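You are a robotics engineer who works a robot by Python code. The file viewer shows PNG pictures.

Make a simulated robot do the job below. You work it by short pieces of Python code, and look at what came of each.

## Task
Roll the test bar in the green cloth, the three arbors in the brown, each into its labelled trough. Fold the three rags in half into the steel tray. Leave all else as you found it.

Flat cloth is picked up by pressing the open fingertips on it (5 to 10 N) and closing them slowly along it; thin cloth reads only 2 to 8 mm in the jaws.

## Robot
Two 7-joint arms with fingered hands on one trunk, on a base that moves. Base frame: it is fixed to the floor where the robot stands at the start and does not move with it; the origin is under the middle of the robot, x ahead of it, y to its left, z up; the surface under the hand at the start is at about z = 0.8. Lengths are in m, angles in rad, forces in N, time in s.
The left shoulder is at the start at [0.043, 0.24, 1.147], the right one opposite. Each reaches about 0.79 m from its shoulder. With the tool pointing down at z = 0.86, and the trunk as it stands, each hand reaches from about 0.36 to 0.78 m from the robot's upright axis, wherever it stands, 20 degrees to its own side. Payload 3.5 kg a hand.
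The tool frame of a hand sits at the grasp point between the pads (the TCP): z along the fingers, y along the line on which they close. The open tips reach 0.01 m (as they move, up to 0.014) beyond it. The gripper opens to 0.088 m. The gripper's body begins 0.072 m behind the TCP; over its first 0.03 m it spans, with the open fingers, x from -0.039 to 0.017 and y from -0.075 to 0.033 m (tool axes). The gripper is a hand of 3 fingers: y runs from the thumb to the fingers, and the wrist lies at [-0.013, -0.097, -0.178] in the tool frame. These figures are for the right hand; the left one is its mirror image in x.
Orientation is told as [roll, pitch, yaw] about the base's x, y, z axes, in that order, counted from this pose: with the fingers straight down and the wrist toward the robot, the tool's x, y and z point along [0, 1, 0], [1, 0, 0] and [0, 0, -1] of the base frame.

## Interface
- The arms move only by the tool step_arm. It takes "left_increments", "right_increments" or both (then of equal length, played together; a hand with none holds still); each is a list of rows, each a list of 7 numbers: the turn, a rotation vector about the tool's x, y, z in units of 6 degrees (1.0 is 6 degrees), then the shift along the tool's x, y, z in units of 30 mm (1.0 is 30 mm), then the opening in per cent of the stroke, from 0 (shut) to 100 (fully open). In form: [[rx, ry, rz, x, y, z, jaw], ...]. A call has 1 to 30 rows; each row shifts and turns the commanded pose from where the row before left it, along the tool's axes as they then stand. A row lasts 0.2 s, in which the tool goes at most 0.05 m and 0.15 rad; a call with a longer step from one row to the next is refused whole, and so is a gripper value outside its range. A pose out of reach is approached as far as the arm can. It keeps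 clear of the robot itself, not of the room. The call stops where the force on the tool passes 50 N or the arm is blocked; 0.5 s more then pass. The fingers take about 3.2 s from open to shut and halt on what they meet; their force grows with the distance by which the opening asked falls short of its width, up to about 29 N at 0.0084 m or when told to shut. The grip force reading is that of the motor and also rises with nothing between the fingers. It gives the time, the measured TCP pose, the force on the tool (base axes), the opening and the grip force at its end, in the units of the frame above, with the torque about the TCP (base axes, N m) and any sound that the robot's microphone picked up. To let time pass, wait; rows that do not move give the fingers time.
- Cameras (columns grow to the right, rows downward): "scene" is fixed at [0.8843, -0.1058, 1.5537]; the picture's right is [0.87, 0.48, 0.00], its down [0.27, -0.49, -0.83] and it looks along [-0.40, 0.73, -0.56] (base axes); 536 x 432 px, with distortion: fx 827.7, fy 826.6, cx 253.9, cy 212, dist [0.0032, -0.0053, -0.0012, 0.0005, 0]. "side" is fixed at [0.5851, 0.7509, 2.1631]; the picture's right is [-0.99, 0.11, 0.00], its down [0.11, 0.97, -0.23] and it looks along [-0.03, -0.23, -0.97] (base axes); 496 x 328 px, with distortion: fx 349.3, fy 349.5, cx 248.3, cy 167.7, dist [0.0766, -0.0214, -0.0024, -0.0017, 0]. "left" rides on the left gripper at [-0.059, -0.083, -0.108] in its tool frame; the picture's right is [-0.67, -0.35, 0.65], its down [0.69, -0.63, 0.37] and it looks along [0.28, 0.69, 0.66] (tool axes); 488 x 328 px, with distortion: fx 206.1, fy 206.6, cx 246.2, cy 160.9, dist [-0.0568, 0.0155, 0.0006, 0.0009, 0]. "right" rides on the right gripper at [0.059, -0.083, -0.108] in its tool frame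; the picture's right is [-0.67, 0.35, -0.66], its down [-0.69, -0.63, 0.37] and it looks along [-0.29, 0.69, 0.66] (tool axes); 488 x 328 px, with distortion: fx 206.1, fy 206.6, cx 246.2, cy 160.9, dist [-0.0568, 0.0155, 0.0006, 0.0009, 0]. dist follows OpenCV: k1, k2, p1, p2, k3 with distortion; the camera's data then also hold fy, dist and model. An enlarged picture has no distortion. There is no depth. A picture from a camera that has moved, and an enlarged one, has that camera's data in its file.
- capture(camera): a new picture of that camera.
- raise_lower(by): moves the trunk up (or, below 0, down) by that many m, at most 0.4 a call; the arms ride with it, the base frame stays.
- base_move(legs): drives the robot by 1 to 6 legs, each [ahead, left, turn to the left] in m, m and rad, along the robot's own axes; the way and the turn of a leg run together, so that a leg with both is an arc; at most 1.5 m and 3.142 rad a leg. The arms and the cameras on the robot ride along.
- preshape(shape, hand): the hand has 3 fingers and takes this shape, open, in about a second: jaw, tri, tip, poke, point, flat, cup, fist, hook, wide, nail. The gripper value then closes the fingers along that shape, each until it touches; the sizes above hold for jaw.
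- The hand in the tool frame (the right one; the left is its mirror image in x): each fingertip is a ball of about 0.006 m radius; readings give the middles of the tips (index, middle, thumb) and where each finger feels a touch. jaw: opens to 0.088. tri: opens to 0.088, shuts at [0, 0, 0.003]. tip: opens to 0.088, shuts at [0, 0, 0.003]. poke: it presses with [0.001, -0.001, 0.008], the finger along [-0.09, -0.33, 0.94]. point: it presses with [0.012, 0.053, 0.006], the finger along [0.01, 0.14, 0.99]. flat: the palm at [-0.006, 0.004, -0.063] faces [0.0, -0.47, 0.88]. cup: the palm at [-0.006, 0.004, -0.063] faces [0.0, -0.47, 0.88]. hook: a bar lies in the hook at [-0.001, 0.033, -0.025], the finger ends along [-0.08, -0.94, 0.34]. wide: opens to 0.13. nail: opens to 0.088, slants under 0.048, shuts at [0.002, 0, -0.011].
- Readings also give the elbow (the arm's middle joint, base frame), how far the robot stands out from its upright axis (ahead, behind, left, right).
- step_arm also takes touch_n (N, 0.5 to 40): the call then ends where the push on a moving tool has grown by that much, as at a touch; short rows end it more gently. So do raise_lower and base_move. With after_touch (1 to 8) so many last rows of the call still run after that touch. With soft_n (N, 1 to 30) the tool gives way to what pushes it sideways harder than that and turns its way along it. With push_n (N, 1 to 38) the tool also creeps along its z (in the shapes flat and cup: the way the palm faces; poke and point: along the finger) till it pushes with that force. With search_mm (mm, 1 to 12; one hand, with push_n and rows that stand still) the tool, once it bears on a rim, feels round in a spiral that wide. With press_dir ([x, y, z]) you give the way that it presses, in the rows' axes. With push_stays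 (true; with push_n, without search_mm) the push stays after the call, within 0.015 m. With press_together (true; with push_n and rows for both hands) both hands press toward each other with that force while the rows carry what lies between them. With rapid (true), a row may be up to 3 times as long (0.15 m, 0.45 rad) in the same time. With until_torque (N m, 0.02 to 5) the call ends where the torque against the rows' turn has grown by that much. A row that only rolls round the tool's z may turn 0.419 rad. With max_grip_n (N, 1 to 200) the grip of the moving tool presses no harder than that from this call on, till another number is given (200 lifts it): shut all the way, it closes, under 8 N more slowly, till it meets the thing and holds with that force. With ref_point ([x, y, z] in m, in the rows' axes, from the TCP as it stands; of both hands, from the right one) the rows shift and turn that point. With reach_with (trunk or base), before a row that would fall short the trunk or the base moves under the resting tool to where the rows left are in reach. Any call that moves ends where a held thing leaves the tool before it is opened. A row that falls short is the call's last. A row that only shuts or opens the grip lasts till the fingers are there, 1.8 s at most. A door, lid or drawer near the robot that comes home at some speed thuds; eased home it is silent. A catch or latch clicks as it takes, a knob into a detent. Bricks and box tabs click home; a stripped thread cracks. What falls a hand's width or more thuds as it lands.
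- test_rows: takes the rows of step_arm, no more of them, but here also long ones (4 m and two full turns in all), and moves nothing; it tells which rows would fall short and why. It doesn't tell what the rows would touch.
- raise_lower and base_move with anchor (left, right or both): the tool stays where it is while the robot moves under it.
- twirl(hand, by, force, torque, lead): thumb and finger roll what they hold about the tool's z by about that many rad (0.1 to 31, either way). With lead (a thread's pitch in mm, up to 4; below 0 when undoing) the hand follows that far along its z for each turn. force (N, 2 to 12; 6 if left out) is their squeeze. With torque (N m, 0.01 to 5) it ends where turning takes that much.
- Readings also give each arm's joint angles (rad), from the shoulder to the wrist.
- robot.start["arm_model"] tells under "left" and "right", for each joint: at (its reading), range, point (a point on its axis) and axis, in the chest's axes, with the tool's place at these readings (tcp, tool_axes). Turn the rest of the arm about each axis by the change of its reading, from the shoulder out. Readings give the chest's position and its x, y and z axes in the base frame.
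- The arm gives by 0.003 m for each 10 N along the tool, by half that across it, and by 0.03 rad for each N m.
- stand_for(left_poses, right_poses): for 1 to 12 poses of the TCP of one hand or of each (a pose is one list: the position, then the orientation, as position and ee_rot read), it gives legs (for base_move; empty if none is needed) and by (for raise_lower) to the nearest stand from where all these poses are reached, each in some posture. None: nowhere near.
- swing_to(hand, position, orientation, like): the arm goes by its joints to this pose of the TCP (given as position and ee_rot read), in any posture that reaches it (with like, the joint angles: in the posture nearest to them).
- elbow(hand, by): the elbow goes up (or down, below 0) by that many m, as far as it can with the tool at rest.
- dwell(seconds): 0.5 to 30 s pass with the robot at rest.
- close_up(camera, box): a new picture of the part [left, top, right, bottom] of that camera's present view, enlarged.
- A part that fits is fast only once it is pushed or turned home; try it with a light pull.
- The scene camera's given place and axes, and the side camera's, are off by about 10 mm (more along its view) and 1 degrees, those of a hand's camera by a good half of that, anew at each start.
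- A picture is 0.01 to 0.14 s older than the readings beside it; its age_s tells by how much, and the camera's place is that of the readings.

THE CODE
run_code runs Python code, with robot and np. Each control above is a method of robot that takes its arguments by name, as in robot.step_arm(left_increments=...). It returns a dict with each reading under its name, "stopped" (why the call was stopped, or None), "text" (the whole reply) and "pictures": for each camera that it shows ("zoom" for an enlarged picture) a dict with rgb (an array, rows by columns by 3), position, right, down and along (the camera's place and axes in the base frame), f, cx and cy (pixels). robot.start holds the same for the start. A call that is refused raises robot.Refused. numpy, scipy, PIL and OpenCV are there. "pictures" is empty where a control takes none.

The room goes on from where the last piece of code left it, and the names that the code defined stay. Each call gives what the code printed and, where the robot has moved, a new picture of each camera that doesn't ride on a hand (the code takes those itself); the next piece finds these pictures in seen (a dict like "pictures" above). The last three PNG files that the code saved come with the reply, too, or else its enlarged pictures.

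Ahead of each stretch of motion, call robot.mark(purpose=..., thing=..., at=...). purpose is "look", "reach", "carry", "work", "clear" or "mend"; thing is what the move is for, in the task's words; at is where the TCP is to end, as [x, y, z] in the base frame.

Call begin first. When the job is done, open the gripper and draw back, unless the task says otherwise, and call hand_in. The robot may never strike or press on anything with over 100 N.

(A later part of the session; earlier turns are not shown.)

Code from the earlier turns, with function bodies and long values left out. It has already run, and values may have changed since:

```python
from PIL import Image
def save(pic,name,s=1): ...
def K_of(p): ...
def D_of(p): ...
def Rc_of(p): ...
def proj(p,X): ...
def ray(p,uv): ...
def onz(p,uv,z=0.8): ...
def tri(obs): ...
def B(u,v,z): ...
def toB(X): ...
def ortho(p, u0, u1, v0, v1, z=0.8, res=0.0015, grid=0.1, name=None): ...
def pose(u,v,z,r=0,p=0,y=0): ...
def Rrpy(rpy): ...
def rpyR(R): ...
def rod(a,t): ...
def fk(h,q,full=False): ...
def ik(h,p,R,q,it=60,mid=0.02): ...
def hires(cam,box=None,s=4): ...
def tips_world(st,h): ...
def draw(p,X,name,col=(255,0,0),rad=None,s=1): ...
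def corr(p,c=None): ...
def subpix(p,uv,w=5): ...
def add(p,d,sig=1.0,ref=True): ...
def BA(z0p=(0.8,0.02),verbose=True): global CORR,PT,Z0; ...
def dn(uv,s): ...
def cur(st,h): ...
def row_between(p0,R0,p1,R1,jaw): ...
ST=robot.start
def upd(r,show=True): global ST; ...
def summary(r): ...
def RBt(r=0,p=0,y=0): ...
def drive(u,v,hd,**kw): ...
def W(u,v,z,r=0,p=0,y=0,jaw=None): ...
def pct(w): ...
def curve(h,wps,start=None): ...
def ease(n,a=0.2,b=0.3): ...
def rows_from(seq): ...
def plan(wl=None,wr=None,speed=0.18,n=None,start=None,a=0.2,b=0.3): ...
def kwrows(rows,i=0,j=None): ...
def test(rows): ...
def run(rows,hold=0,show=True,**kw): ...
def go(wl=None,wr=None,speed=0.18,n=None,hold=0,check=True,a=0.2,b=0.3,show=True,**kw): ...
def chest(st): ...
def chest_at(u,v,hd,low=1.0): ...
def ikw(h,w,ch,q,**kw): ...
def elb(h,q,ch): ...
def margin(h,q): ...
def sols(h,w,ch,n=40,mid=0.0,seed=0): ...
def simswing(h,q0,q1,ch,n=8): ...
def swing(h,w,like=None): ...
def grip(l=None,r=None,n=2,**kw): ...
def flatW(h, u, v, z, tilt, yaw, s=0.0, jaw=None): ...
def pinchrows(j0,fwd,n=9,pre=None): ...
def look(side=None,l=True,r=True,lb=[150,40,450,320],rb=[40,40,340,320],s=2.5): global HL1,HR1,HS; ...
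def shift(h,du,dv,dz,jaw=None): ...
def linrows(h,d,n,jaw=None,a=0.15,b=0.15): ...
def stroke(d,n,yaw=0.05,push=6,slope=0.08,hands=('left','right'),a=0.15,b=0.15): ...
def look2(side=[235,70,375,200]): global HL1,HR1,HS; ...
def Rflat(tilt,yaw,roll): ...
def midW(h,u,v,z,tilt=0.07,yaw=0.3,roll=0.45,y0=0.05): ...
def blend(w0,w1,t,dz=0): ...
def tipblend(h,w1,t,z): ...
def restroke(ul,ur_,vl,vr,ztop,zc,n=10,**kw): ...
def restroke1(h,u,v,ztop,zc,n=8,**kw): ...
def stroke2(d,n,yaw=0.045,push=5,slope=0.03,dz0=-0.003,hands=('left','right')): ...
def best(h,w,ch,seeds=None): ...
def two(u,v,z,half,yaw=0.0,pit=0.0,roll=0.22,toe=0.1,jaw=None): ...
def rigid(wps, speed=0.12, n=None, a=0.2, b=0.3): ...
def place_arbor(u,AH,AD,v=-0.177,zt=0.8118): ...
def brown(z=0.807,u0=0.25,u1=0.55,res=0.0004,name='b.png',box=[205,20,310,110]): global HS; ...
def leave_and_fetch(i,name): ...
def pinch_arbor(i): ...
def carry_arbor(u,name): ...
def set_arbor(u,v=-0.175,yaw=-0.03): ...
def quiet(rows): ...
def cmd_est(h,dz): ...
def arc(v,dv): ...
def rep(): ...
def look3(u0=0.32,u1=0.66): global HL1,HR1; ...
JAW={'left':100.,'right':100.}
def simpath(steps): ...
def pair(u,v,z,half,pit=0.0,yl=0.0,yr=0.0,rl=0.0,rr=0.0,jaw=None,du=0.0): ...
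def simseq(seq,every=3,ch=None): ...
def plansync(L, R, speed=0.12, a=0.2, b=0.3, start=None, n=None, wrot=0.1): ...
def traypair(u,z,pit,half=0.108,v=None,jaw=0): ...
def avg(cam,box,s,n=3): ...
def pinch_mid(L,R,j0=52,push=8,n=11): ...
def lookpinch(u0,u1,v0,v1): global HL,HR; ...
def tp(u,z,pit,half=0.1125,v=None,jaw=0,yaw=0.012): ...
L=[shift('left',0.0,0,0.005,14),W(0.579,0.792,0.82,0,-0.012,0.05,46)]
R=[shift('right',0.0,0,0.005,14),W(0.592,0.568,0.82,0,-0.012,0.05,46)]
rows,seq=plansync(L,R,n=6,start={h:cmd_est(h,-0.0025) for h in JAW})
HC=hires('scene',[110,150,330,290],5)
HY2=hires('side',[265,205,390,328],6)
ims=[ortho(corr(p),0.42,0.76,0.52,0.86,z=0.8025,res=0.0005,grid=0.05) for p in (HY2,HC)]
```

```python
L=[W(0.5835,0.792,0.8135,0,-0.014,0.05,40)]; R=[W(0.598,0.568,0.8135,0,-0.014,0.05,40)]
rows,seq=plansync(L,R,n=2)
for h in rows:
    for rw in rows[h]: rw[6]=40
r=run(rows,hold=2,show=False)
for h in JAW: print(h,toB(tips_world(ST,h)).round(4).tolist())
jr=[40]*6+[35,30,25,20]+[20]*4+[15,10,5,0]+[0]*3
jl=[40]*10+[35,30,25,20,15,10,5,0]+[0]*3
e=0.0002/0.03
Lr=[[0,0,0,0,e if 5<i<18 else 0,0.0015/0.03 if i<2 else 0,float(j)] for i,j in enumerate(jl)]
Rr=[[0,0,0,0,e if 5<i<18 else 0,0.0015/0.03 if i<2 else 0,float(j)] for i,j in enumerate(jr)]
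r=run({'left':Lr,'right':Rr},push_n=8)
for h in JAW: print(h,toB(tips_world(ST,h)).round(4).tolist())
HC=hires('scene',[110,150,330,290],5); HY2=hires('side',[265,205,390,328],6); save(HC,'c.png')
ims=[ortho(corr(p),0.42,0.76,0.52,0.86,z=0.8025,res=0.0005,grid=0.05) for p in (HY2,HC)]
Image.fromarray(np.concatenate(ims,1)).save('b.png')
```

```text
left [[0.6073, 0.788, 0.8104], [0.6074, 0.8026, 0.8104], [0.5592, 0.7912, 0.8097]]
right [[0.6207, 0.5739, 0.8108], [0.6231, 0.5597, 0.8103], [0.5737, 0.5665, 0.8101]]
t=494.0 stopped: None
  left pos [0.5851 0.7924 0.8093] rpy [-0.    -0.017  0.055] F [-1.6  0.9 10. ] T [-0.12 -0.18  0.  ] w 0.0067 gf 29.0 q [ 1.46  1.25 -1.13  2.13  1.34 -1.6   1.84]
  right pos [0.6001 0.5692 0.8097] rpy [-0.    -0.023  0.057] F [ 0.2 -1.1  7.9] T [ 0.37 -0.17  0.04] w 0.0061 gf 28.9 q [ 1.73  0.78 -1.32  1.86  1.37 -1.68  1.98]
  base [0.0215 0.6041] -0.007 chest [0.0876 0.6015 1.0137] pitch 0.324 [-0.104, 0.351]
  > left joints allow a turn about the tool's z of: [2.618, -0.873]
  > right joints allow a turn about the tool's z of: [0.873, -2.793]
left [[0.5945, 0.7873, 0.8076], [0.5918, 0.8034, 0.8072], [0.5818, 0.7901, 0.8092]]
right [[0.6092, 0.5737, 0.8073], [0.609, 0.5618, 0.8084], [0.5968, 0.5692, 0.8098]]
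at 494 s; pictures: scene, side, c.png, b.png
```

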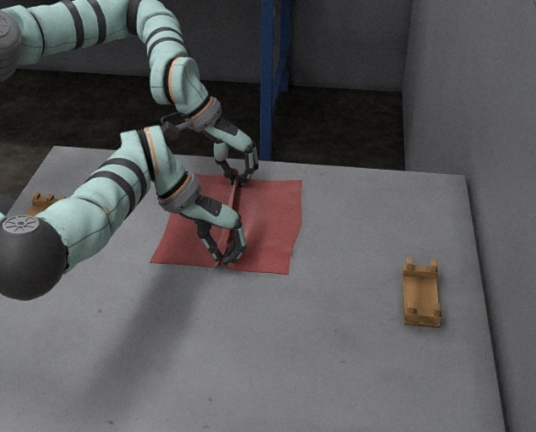

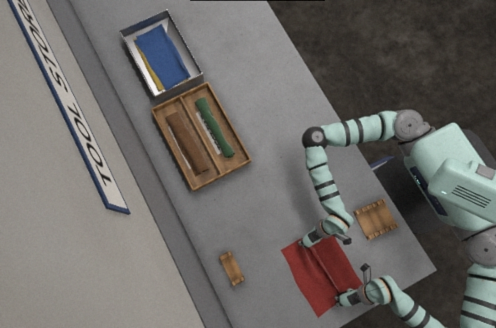

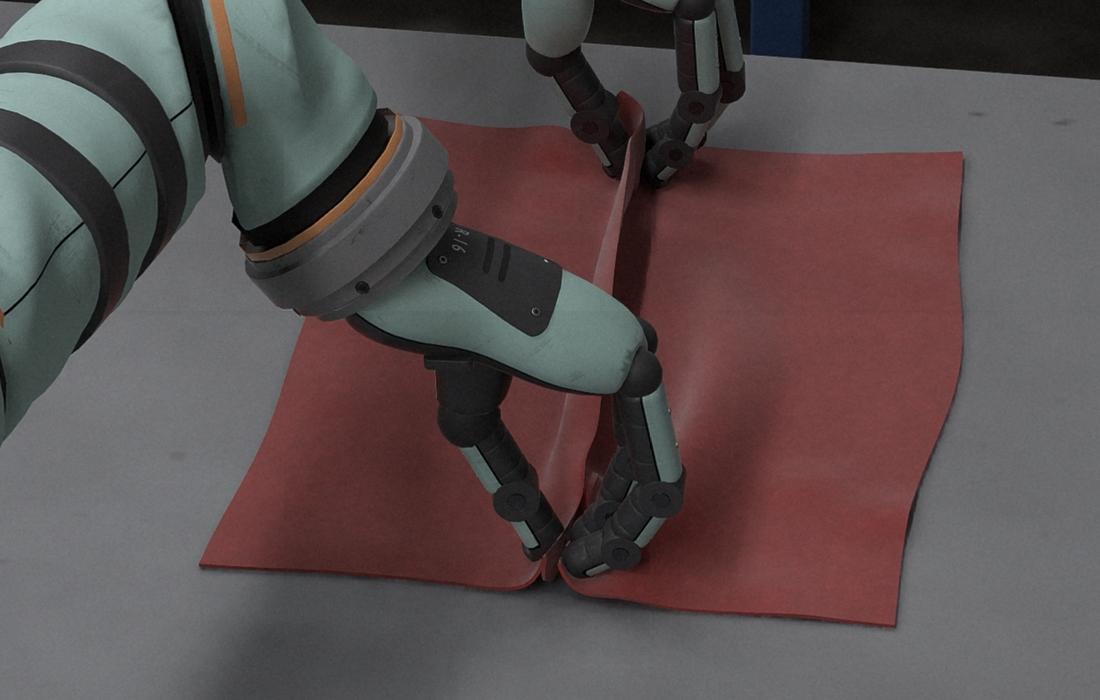

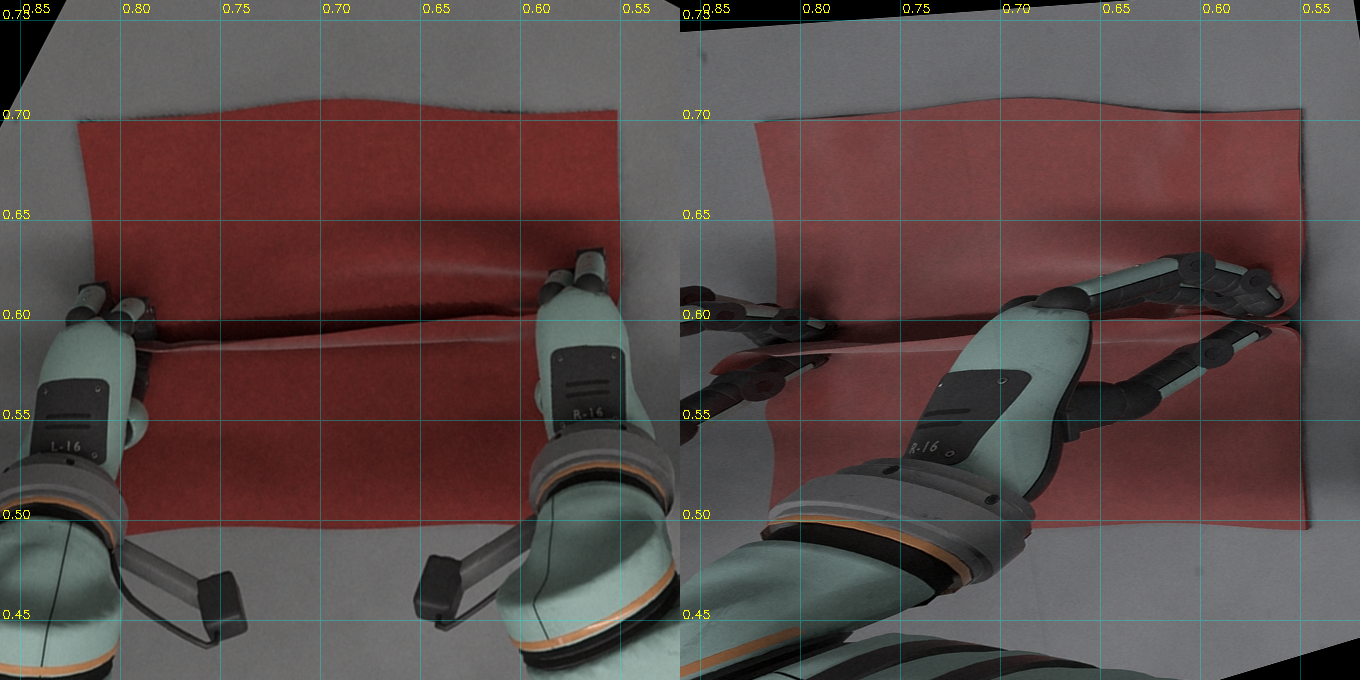

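```python
robot.mark(purpose='carry',thing='red rag',at=B(0.815,-0.265,0.845).tolist())
L=[W(0.586,0.792,0.865,0,-0.03,0.055,0),W(0.605,0.78,0.94,0,-0.06,0.04,0),W(0.69,0.7125,0.985,0,-0.1,0.0,0)]
R=[W(0.601,0.569,0.865,0,-0.03,0.055,0),W(0.616,0.5563,0.94,0,-0.06,0.04,0),W(0.69,0.4885,0.985,0,-0.1,0.0,0)]
rows,seq=plansync(L,R,speed=0.13,a=0.3,start={h:cmd_est(h,-0.003) for h in JAW})
if test(rows):
    r=run(rows,hold=2)
    HL=hires('left',None,1.5); HR=hires('right',None,1.5)
    save({'rgb':np.concatenate([HL['rgb'],HR['rgb']],1)},'a.png')
    HC=hires('scene',[180,60,400,300],3.5); save(HC,'c.png')
```

```text
13 rows: ['every row is in reach']
t=498.2 stopped: None
  left pos [0.6914 0.7119 0.9826] rpy [-0.    -0.096 -0.001] F [-1.7  0.1 -0.9] T [ 0.   -0.24 -0.07] w 0.0036 gf 29.2 q [ 1.88  0.94 -1.05  1.58  1.62 -1.78  1.59]
  right pos [0.6912 0.4877 0.9824] rpy [-0.002 -0.089  0.004] F [-2.8 -3.3 -1.1] T [ 0.42 -0.35  0.15] w 0.0049 gf 28.3 q [ 1.93  0.94 -1.12  1.56  1.64 -1.72  1.57]
  base [0.0215 0.6041] -0.007 chest [0.091  0.6008 1.0134] pitch 0.328 [-0.104, 0.351]
  > left joints allow a turn about the tool's z of: [1.92, -1.571]
  > right joints allow a turn about the tool's z of: [1.571, -1.745]
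at 499 s; pictures: scene, side, a.png, c.png
```

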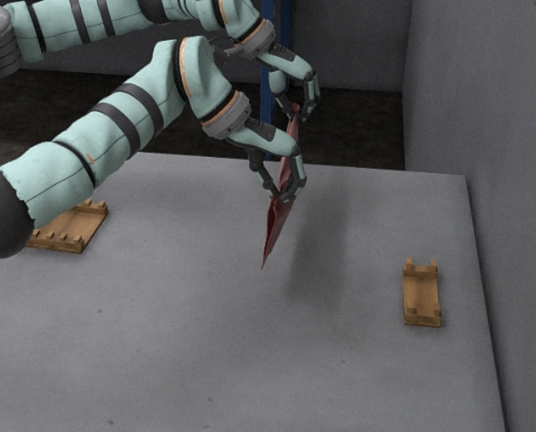

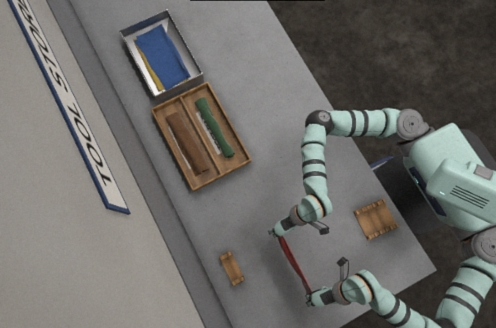

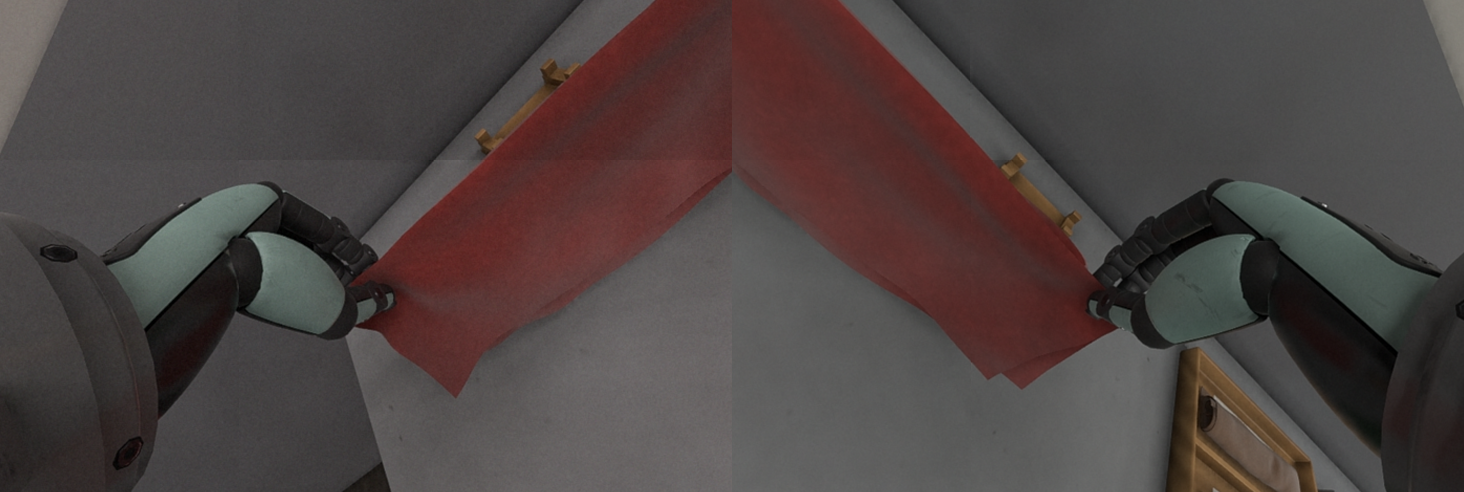

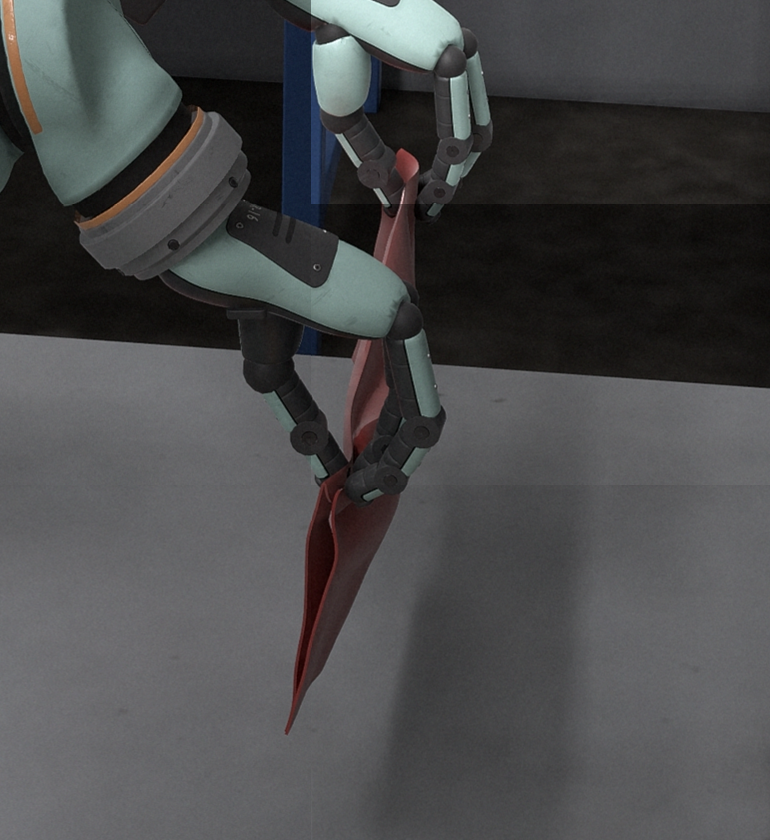

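```python
r=upd(robot.base_move(legs=[[0.005,-0.975,0.0]]))
HL=hires('left',None,1.5); HR=hires('right',None,1.5)
save({'rgb':np.concatenate([HL['rgb'],HR['rgb']],1)},'a.png')
HS=hires('side',[110,0,225,105],6); save(HS,'c.png',1.6)
```

```text
t=504.3 stopped: None
  left pos [ 0.6913 -0.2818  0.9825] rpy [-0.    -0.096  0.002] F [ 0.2 -0.5 -2. ] T [ 0.03  0.01 -0.04] w 0.0036 gf 29.1 q [ 1.88  0.94 -1.05  1.58  1.62 -1.78  1.59]
  right pos [ 0.6925 -0.5064  0.9827] rpy [-0.004 -0.091  0.008] F [-0.6 -2.6 -1.7] T [ 0.35 -0.26  0.04] w 0.0049 gf 29.1 q [ 1.93  0.94 -1.12  1.56  1.64 -1.72  1.56]
  base [ 0.024  -0.3958] 0.0 chest [ 0.0912 -0.395   1.0134] pitch 0.328 [-0.104, 0.351]
at 505 s; pictures: scene, side, a.png, c.png
```

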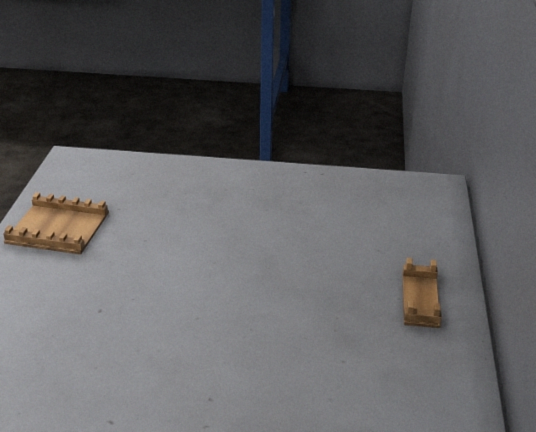

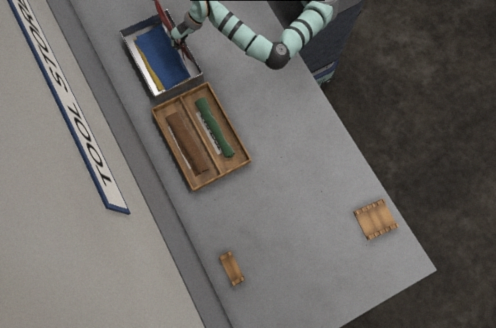

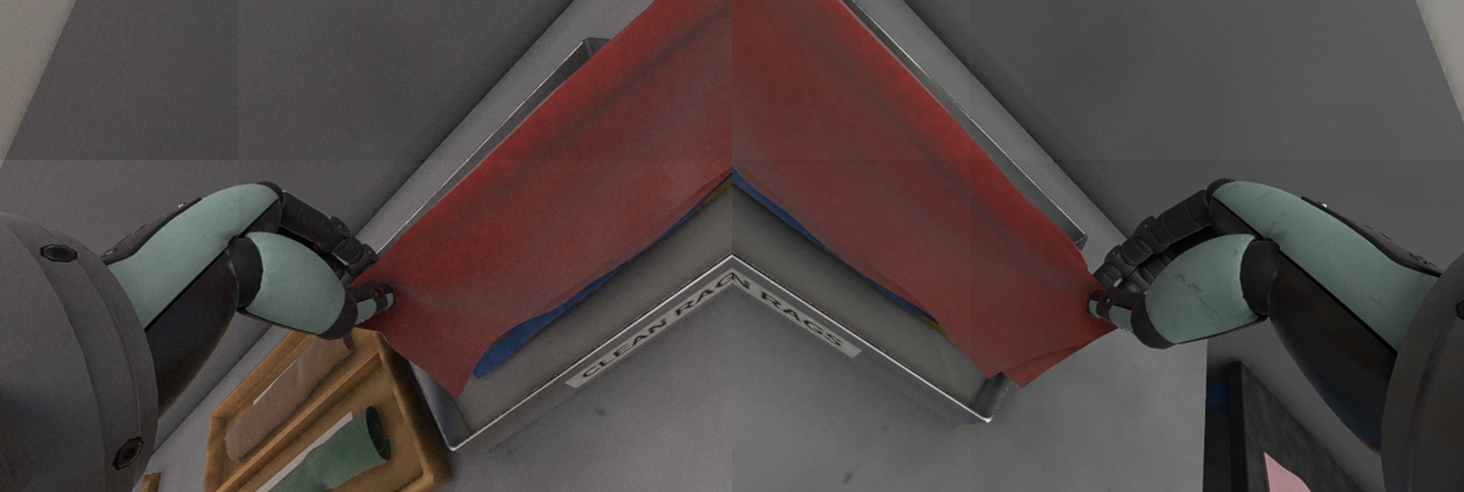

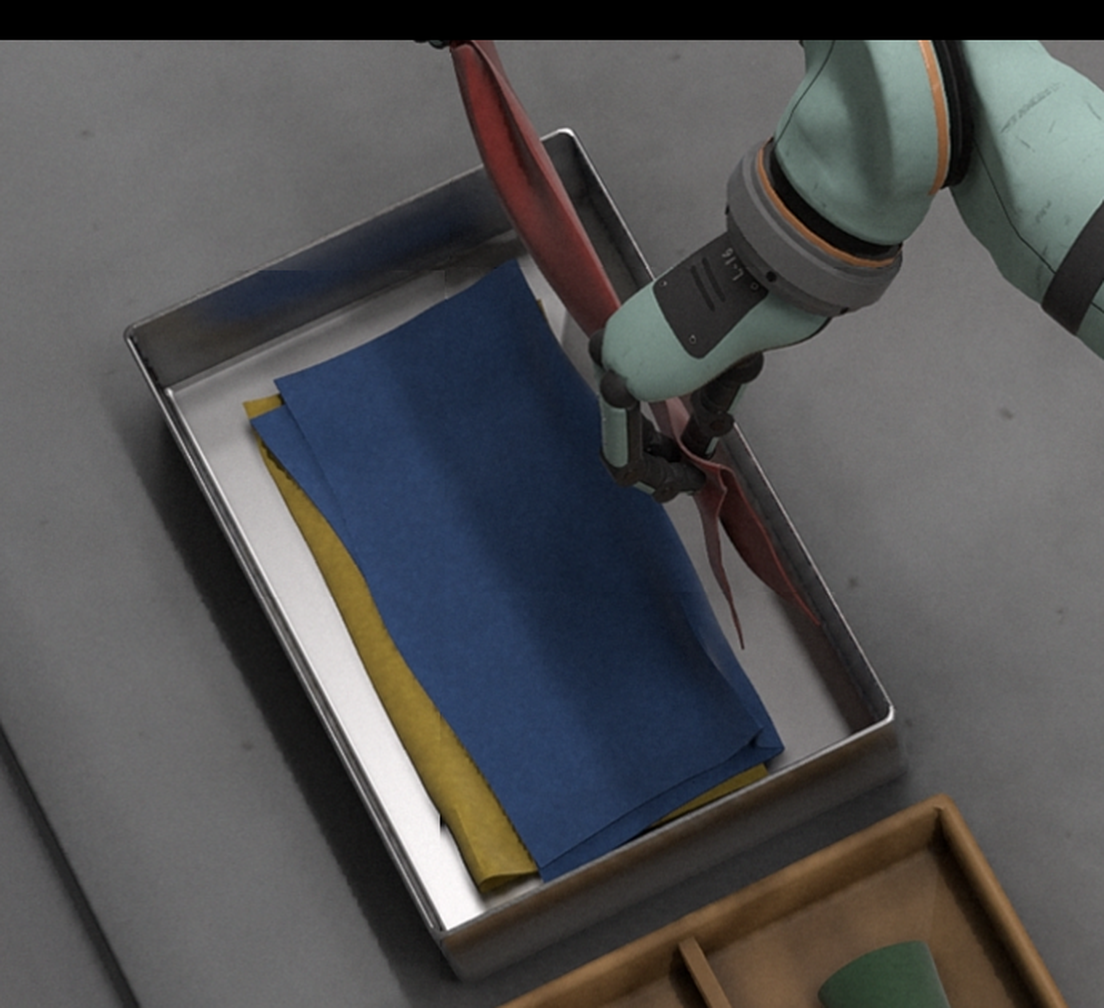

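```python
cS=corr(HS); cL=corr(HL); cR=corr(HR)
X,e=tri([(cS,dn((820,626),1.6)),(cL,(456,398))]); print('near-left',toB(X).round(3),e)
for z in (0.865,0.875): print('far-left',toB(onz(cS,[dn((743,648),1.6)],z)).round(3))
for z in (0.87,0.88): print('right',toB(onz(cR,[(988-732,379),(1022-732,388)],z)).round(3).tolist())
X,e=tri([(cS,dn((784,750),1.6)),(cL,(476,379))]); print('blue fold left low',toB(X).round(3),e)
VR=-0.377
pts=[(0.69,0.955,-0.08),(0.688,0.932,-0.05),(0.715,0.926,-0.03),(0.75,0.912,-0.03),(0.785,0.882,-0.06),(0.806,0.856,-0.09),(0.814,0.844,-0.11)]
PP=[tp(*p,v=VR,half=0.1122) for p in pts]
rows,seq=plansync([p[0] for p in PP],[p[1] for p in PP],speed=0.08)
test(rows); simseq(seq,5)
```

```text
near-left [ 0.669 -0.25   0.88 ] [array([-0.8, -0. ]), array([0.2, 0.9])]
far-left [[ 0.701 -0.265  0.865]]
far-left [[ 0.702 -0.259  0.875]]
right [[0.675, -0.518, 0.87], [0.684, -0.543, 0.87]]
right [[0.672, -0.514, 0.88], [0.68, -0.538, 0.88]]
blue fold left low [ 0.701 -0.244  0.808] [array([0.3, 0. ]), array([-0.1, -0.3])]
19 rows: ['every row is in reach']
left [ 0.691 -0.282  0.982] [ 1.88  0.94 -1.05  1.57  1.62 -1.76  1.58] e0.000 elb [ 0.42 -0.04  1.07]
left [ 0.687 -0.265  0.936] [ 1.81  0.99 -1.1   1.63  1.58 -1.68  1.58] e0.000 elb [ 0.42 -0.02  1.05]
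left [ 0.75  -0.265  0.911] [ 1.79  0.83 -1.1   1.27  1.51 -1.54  1.33] e0.000 elb [ 0.44 -0.06  1.04]
left [ 0.799 -0.265  0.864] [ 1.73  0.68 -1.08  1.    1.33 -1.33  1.15] e0.000 elb [ 0.45 -0.1   1.01]
left [ 0.812 -0.265  0.844] [ 1.7   0.64 -1.07  0.93  1.25 -1.24  1.1 ] e0.000 elb [ 0.45 -0.11  0.99]
right [ 0.693 -0.506  0.983] [ 1.93  0.93 -1.12  1.54  1.63 -1.71  1.56] e0.000 elb [ 0.42 -0.75  1.08]
right [ 0.69  -0.489  0.936] [ 1.88  0.88 -1.17  1.56  1.58 -1.66  1.6 ] e0.000 elb [ 0.43 -0.74  1.06]
right [ 0.753 -0.489  0.911] [ 1.85  0.72 -1.14  1.18  1.5  -1.53  1.33] e0.000 elb [ 0.45 -0.7   1.04]
right [ 0.802 -0.489  0.864] [ 1.79  0.57 -1.11  0.89  1.33 -1.31  1.13] e0.000 elb [ 0.45 -0.66  1.01]
right [ 0.816 -0.489  0.844] [ 1.76  0.52 -1.09  0.8   1.24 -1.22  1.08] e0.000 elb [ 0.45 -0.65  1.  ]
at 505 s; pictures: scene, side
```

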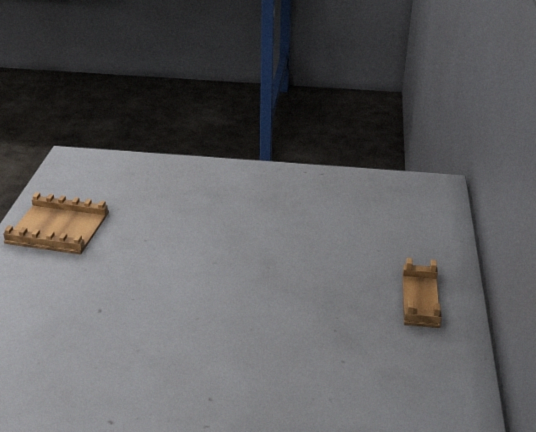

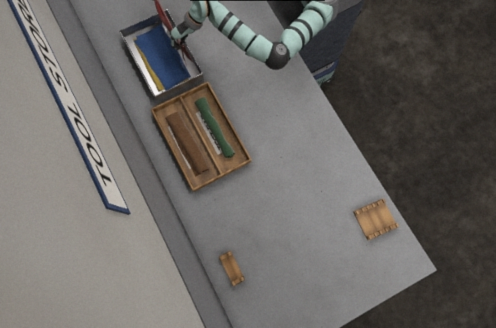

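```python
VR=-0.3755
pts=[(0.691,0.962,-0.08),(0.691,0.936,-0.05),(0.717,0.929,-0.03),(0.752,0.914,-0.03),(0.786,0.884,-0.05),(0.807,0.858,-0.07),(0.815,0.846,-0.08)]
PP=[tp(*p,v=VR,half=0.1122) for p in pts]
rows,seq=plansync([p[0] for p in PP],[p[1] for p in PP],speed=0.075)
if test(rows):
    r=run(rows,hold=2)
    HL=hires('left',None,1.5); HR=hires('right',None,1.5)
    save({'rgb':np.concatenate([HL['rgb'],HR['rgb']],1)},'a.png')
    HS=hires('side',[110,0,215,105],6); save(HS,'c.png',1.6)
    ortho(corr(HS),0.65,0.89,-0.56,-0.2,z=0.82,res=0.0004,grid=0.02,name='b.png')
```

```text
19 rows: ['every row is in reach']
t=509.6 stopped: None
  left pos [ 0.8132 -0.2631  0.846 ] rpy [-0.    -0.08   0.016] F [ 1.7  1.4 -1.9] T [-0.18  0.1  -0.16] w 0.0036 gf 29.0 q [ 1.72  0.63 -1.06  0.9   1.29 -1.28  1.09]
  right pos [ 0.8167 -0.4889  0.8458] rpy [ 0.003 -0.08   0.015] F [-0.5 -2.8 -0.7] T [ 0.47 -0.13  0.29] w 0.0049 gf 29.1 q [ 1.79  0.52 -1.13  0.78  1.32 -1.22  1.05]
  base [ 0.0241 -0.3957] 0.0 chest [ 0.0919 -0.3955  1.0133] pitch 0.328 [-0.104, 0.351]
  > left joints allow a turn about the tool's z of: [0.698, -0.698]
  > right joints allow a turn about the tool's z of: [0.524, -0.524]
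at 510 s; pictures: scene, side, a.png, c.png, b.png
```

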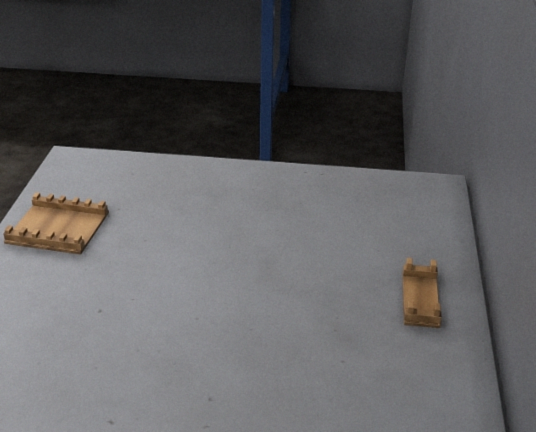

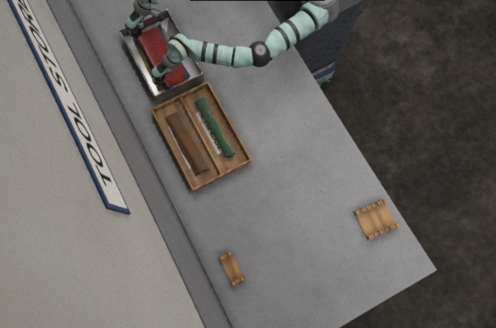

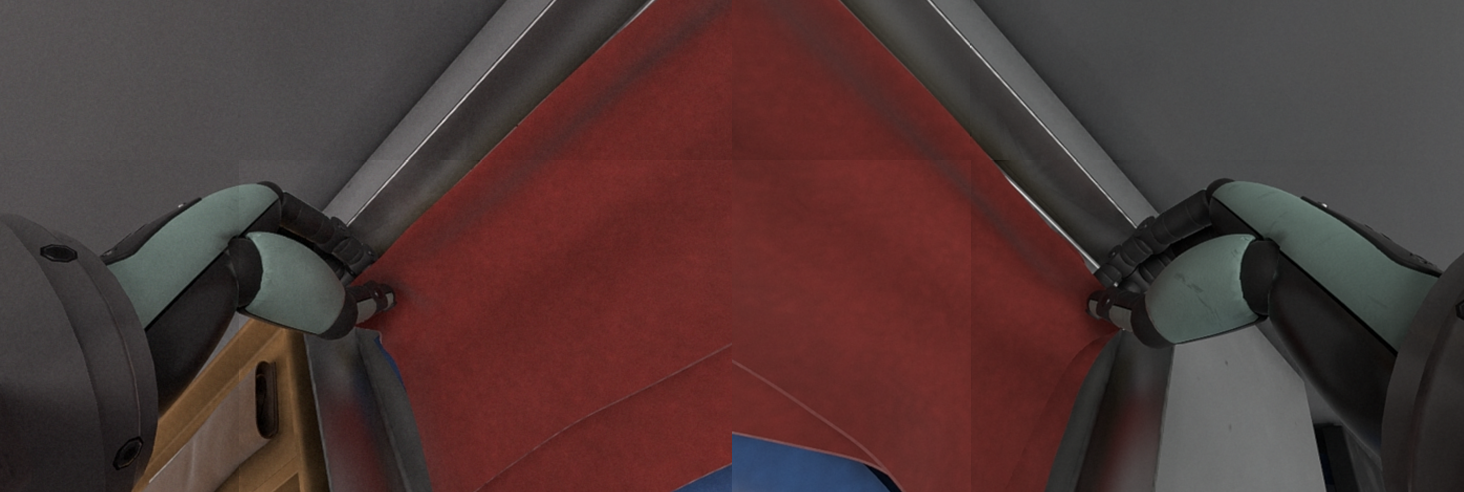

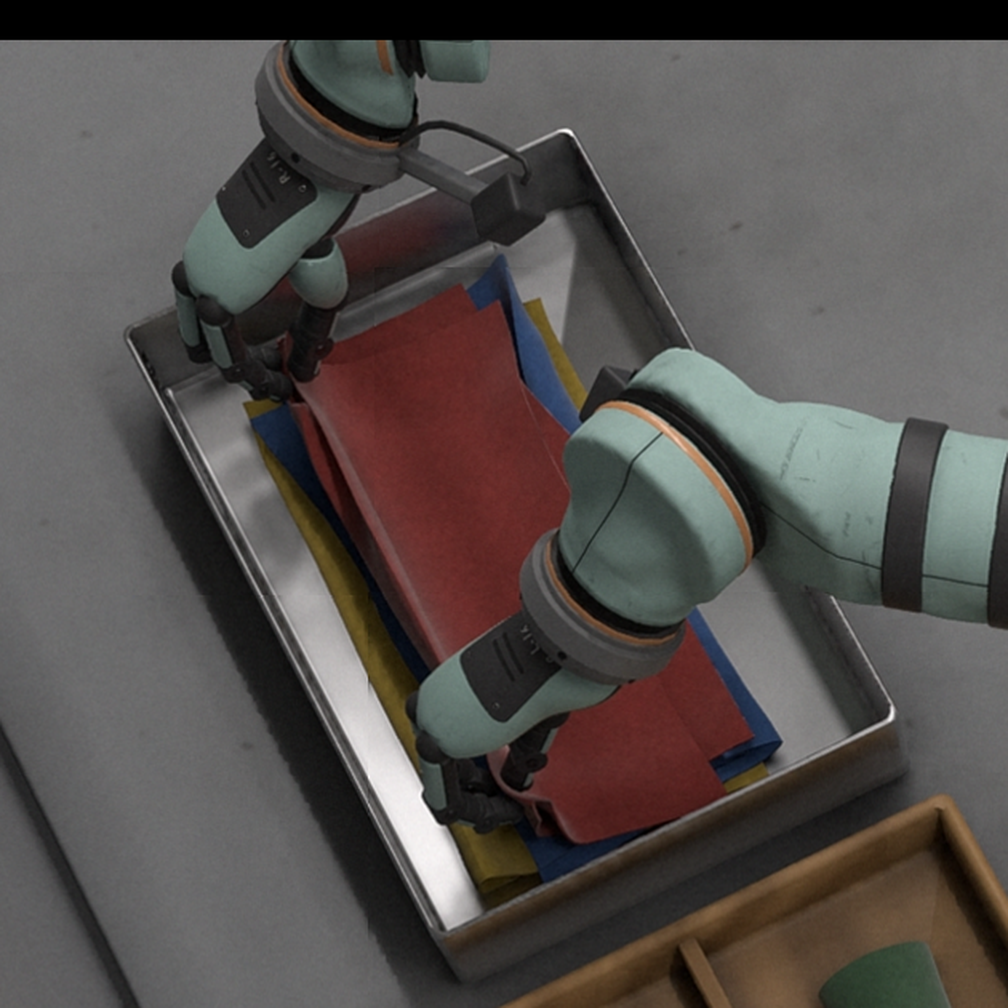

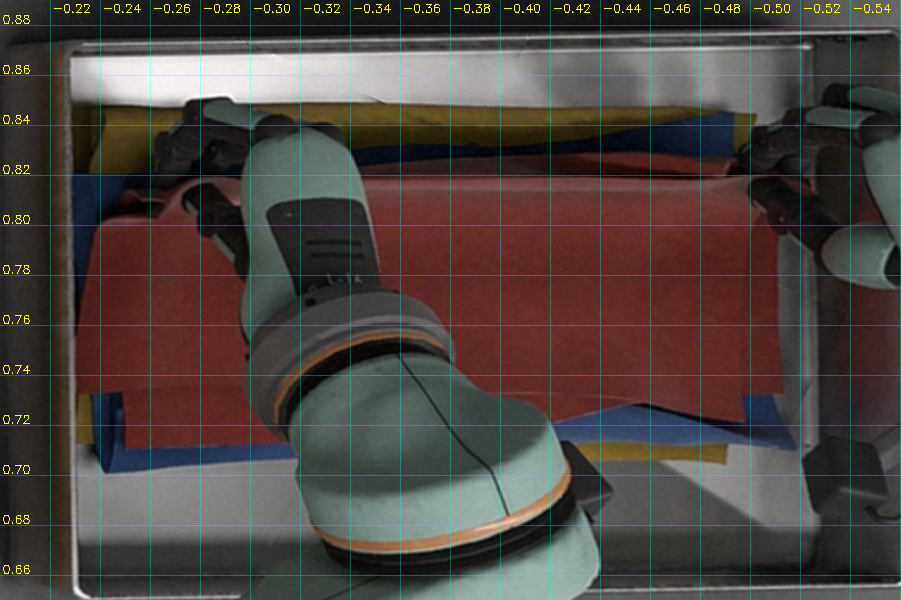

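```python
a=hires('left',[300,200,488,328],4); b=hires('right',[0,200,188,328],4)
save({'rgb':np.concatenate([a['rgb'],b['rgb']],1)},'a.png')
z=hires('side',[135,20,190,65],6); z2=hires('side',[150,55,205,100],6)
save({'rgb':np.clip((np.concatenate([z['rgb'],z2['rgb']],1)/255.)**0.75*290,0,255)},'c.png',2.6)
```

```text
at 510 s; pictures: a.png, c.png
```

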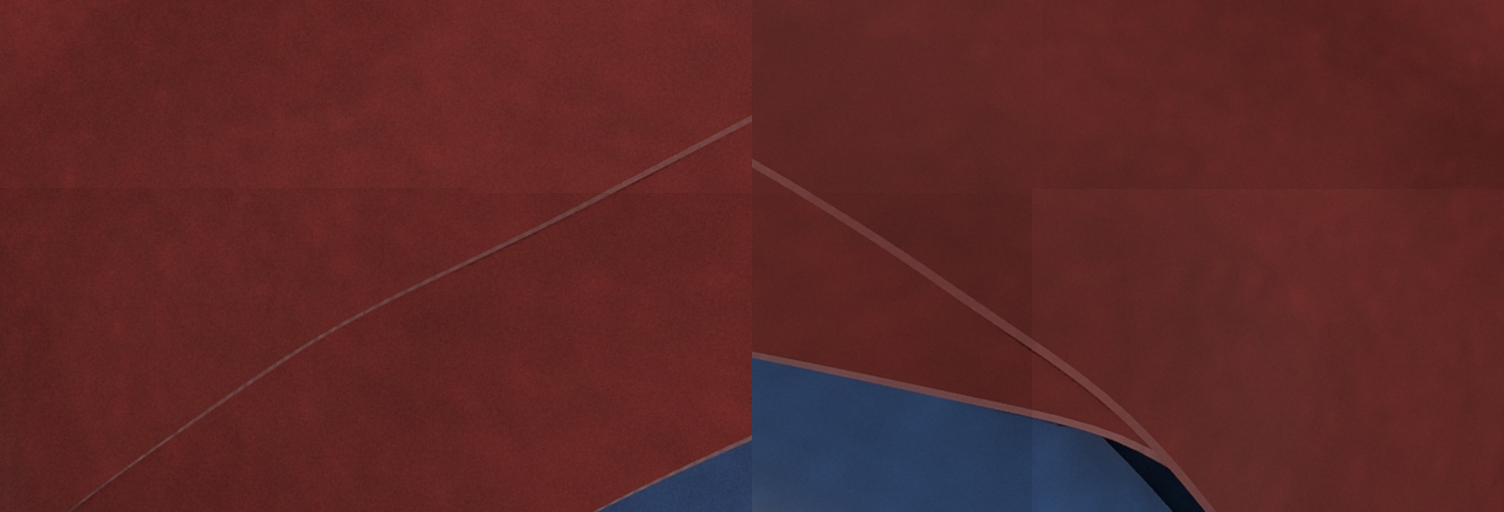

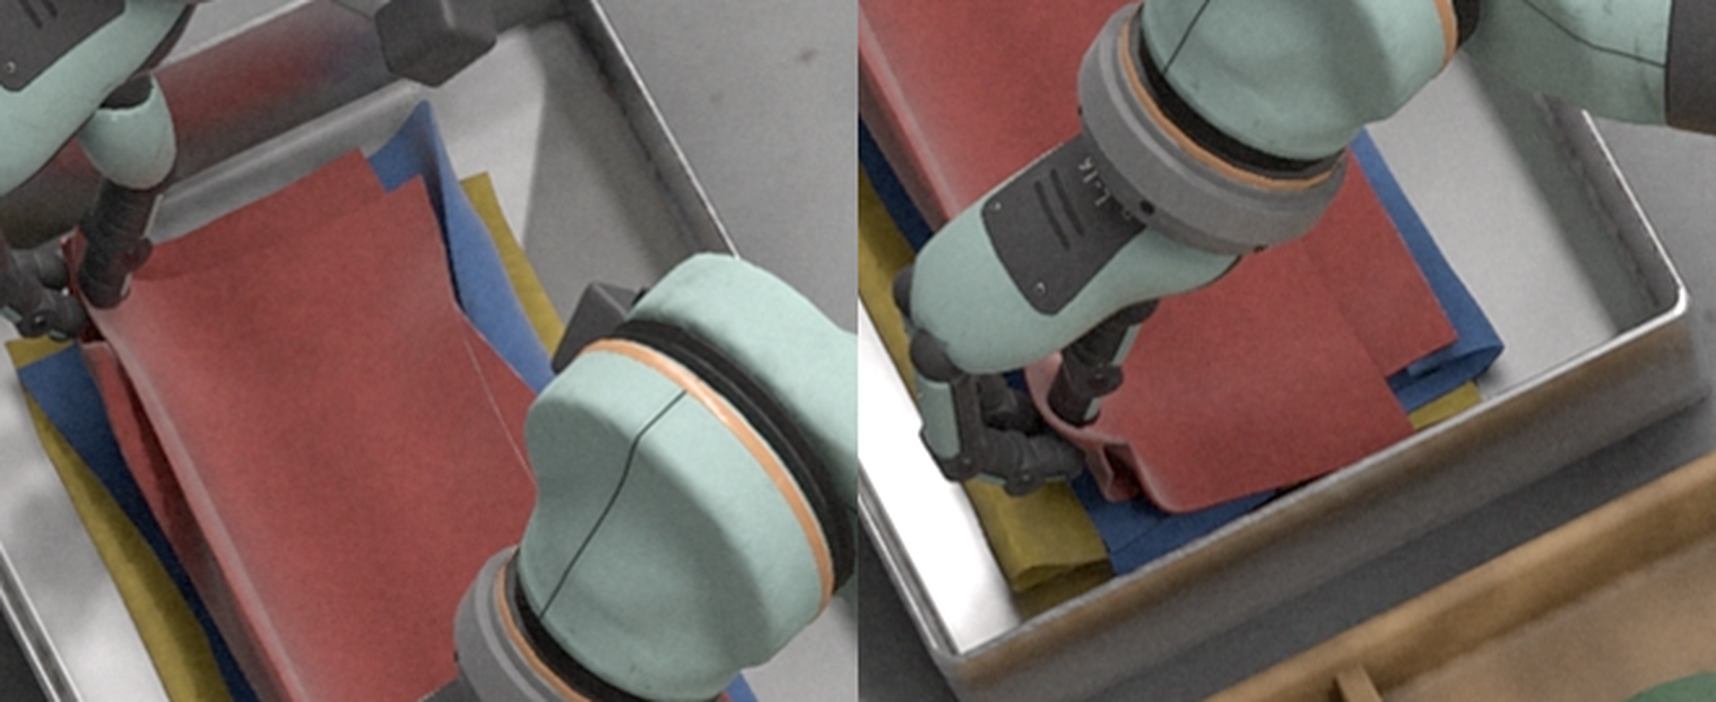

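```python
robot.mark(purpose='clear',thing='red rag',at=B(0.72,-0.263,0.93).tolist())
rows={}
for h in JAW:
    rr=linrows(h,(0.0,0,0.001),4)
    for i,rw in enumerate(rr): rw[6]=[7,13,19,25][i]
    rows[h]=rr
r=run(rows,hold=1,show=False)
PP=[tp(0.822,0.868,-0.12,v=VR,jaw=25),tp(0.812,0.90,-0.12,v=VR,jaw=28),tp(0.715,0.935,-0.06,v=VR,jaw=35)]
rows,seq=plansync([p[0] for p in PP],[p[1] for p in PP],speed=0.11,a=0.4,b=0.3)
if test(rows):
    r=run(rows,hold=1)
    HL=hires('left',None,1.5); HR=hires('right',None,1.5)
    save({'rgb':np.concatenate([HL['rgb'],HR['rgb']],1)},'a.png')
    HS=hires('side',[110,0,215,105],6); save({'rgb':np.clip((HS['rgb']/255.)**0.8*280,0,255)},'c.png',1.6)
    ims=[ortho(corr(p),0.66,0.89,-0.55,-0.2,z=0.822,res=0.0005,grid=0.05) for p in (HL,HR,HS)]
    Image.fromarray(np.concatenate([np.concatenate(ims[:2],1),np.concatenate([ims[2],ims[2]*0],1)],0)).save('b.png')
```

```text
10 rows: ['every row is in reach']
t=514.8 stopped: None
  left pos [ 0.7134 -0.263   0.9356] rpy [ 0.004 -0.058  0.011] F [ 1.2  1.1 -1.3] T [-0.14  0.14 -0.06] w 0.0295 gf 0.2 q [ 1.78  0.92 -1.04  1.5   1.54 -1.69  1.49]
  right pos [ 0.7175 -0.4876  0.935 ] rpy [-0.002 -0.059  0.013] F [-2.6 -2.8 -0.1] T [ 0.46 -0.42  0.08] w 0.0288 gf 0.0 q [ 1.86  0.83 -1.13  1.43  1.54 -1.64  1.5 ]
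  base [ 0.024  -0.3958] 0.0 chest [ 0.0915 -0.3956  1.0133] pitch 0.328 [-0.104, 0.351]
  > left joints allow a turn about the tool's z of: [1.745, -1.571]
  > right joints allow a turn about the tool's z of: [1.396, -1.571]
at 515 s; pictures: scene, side, a.png, c.png, b.png
```

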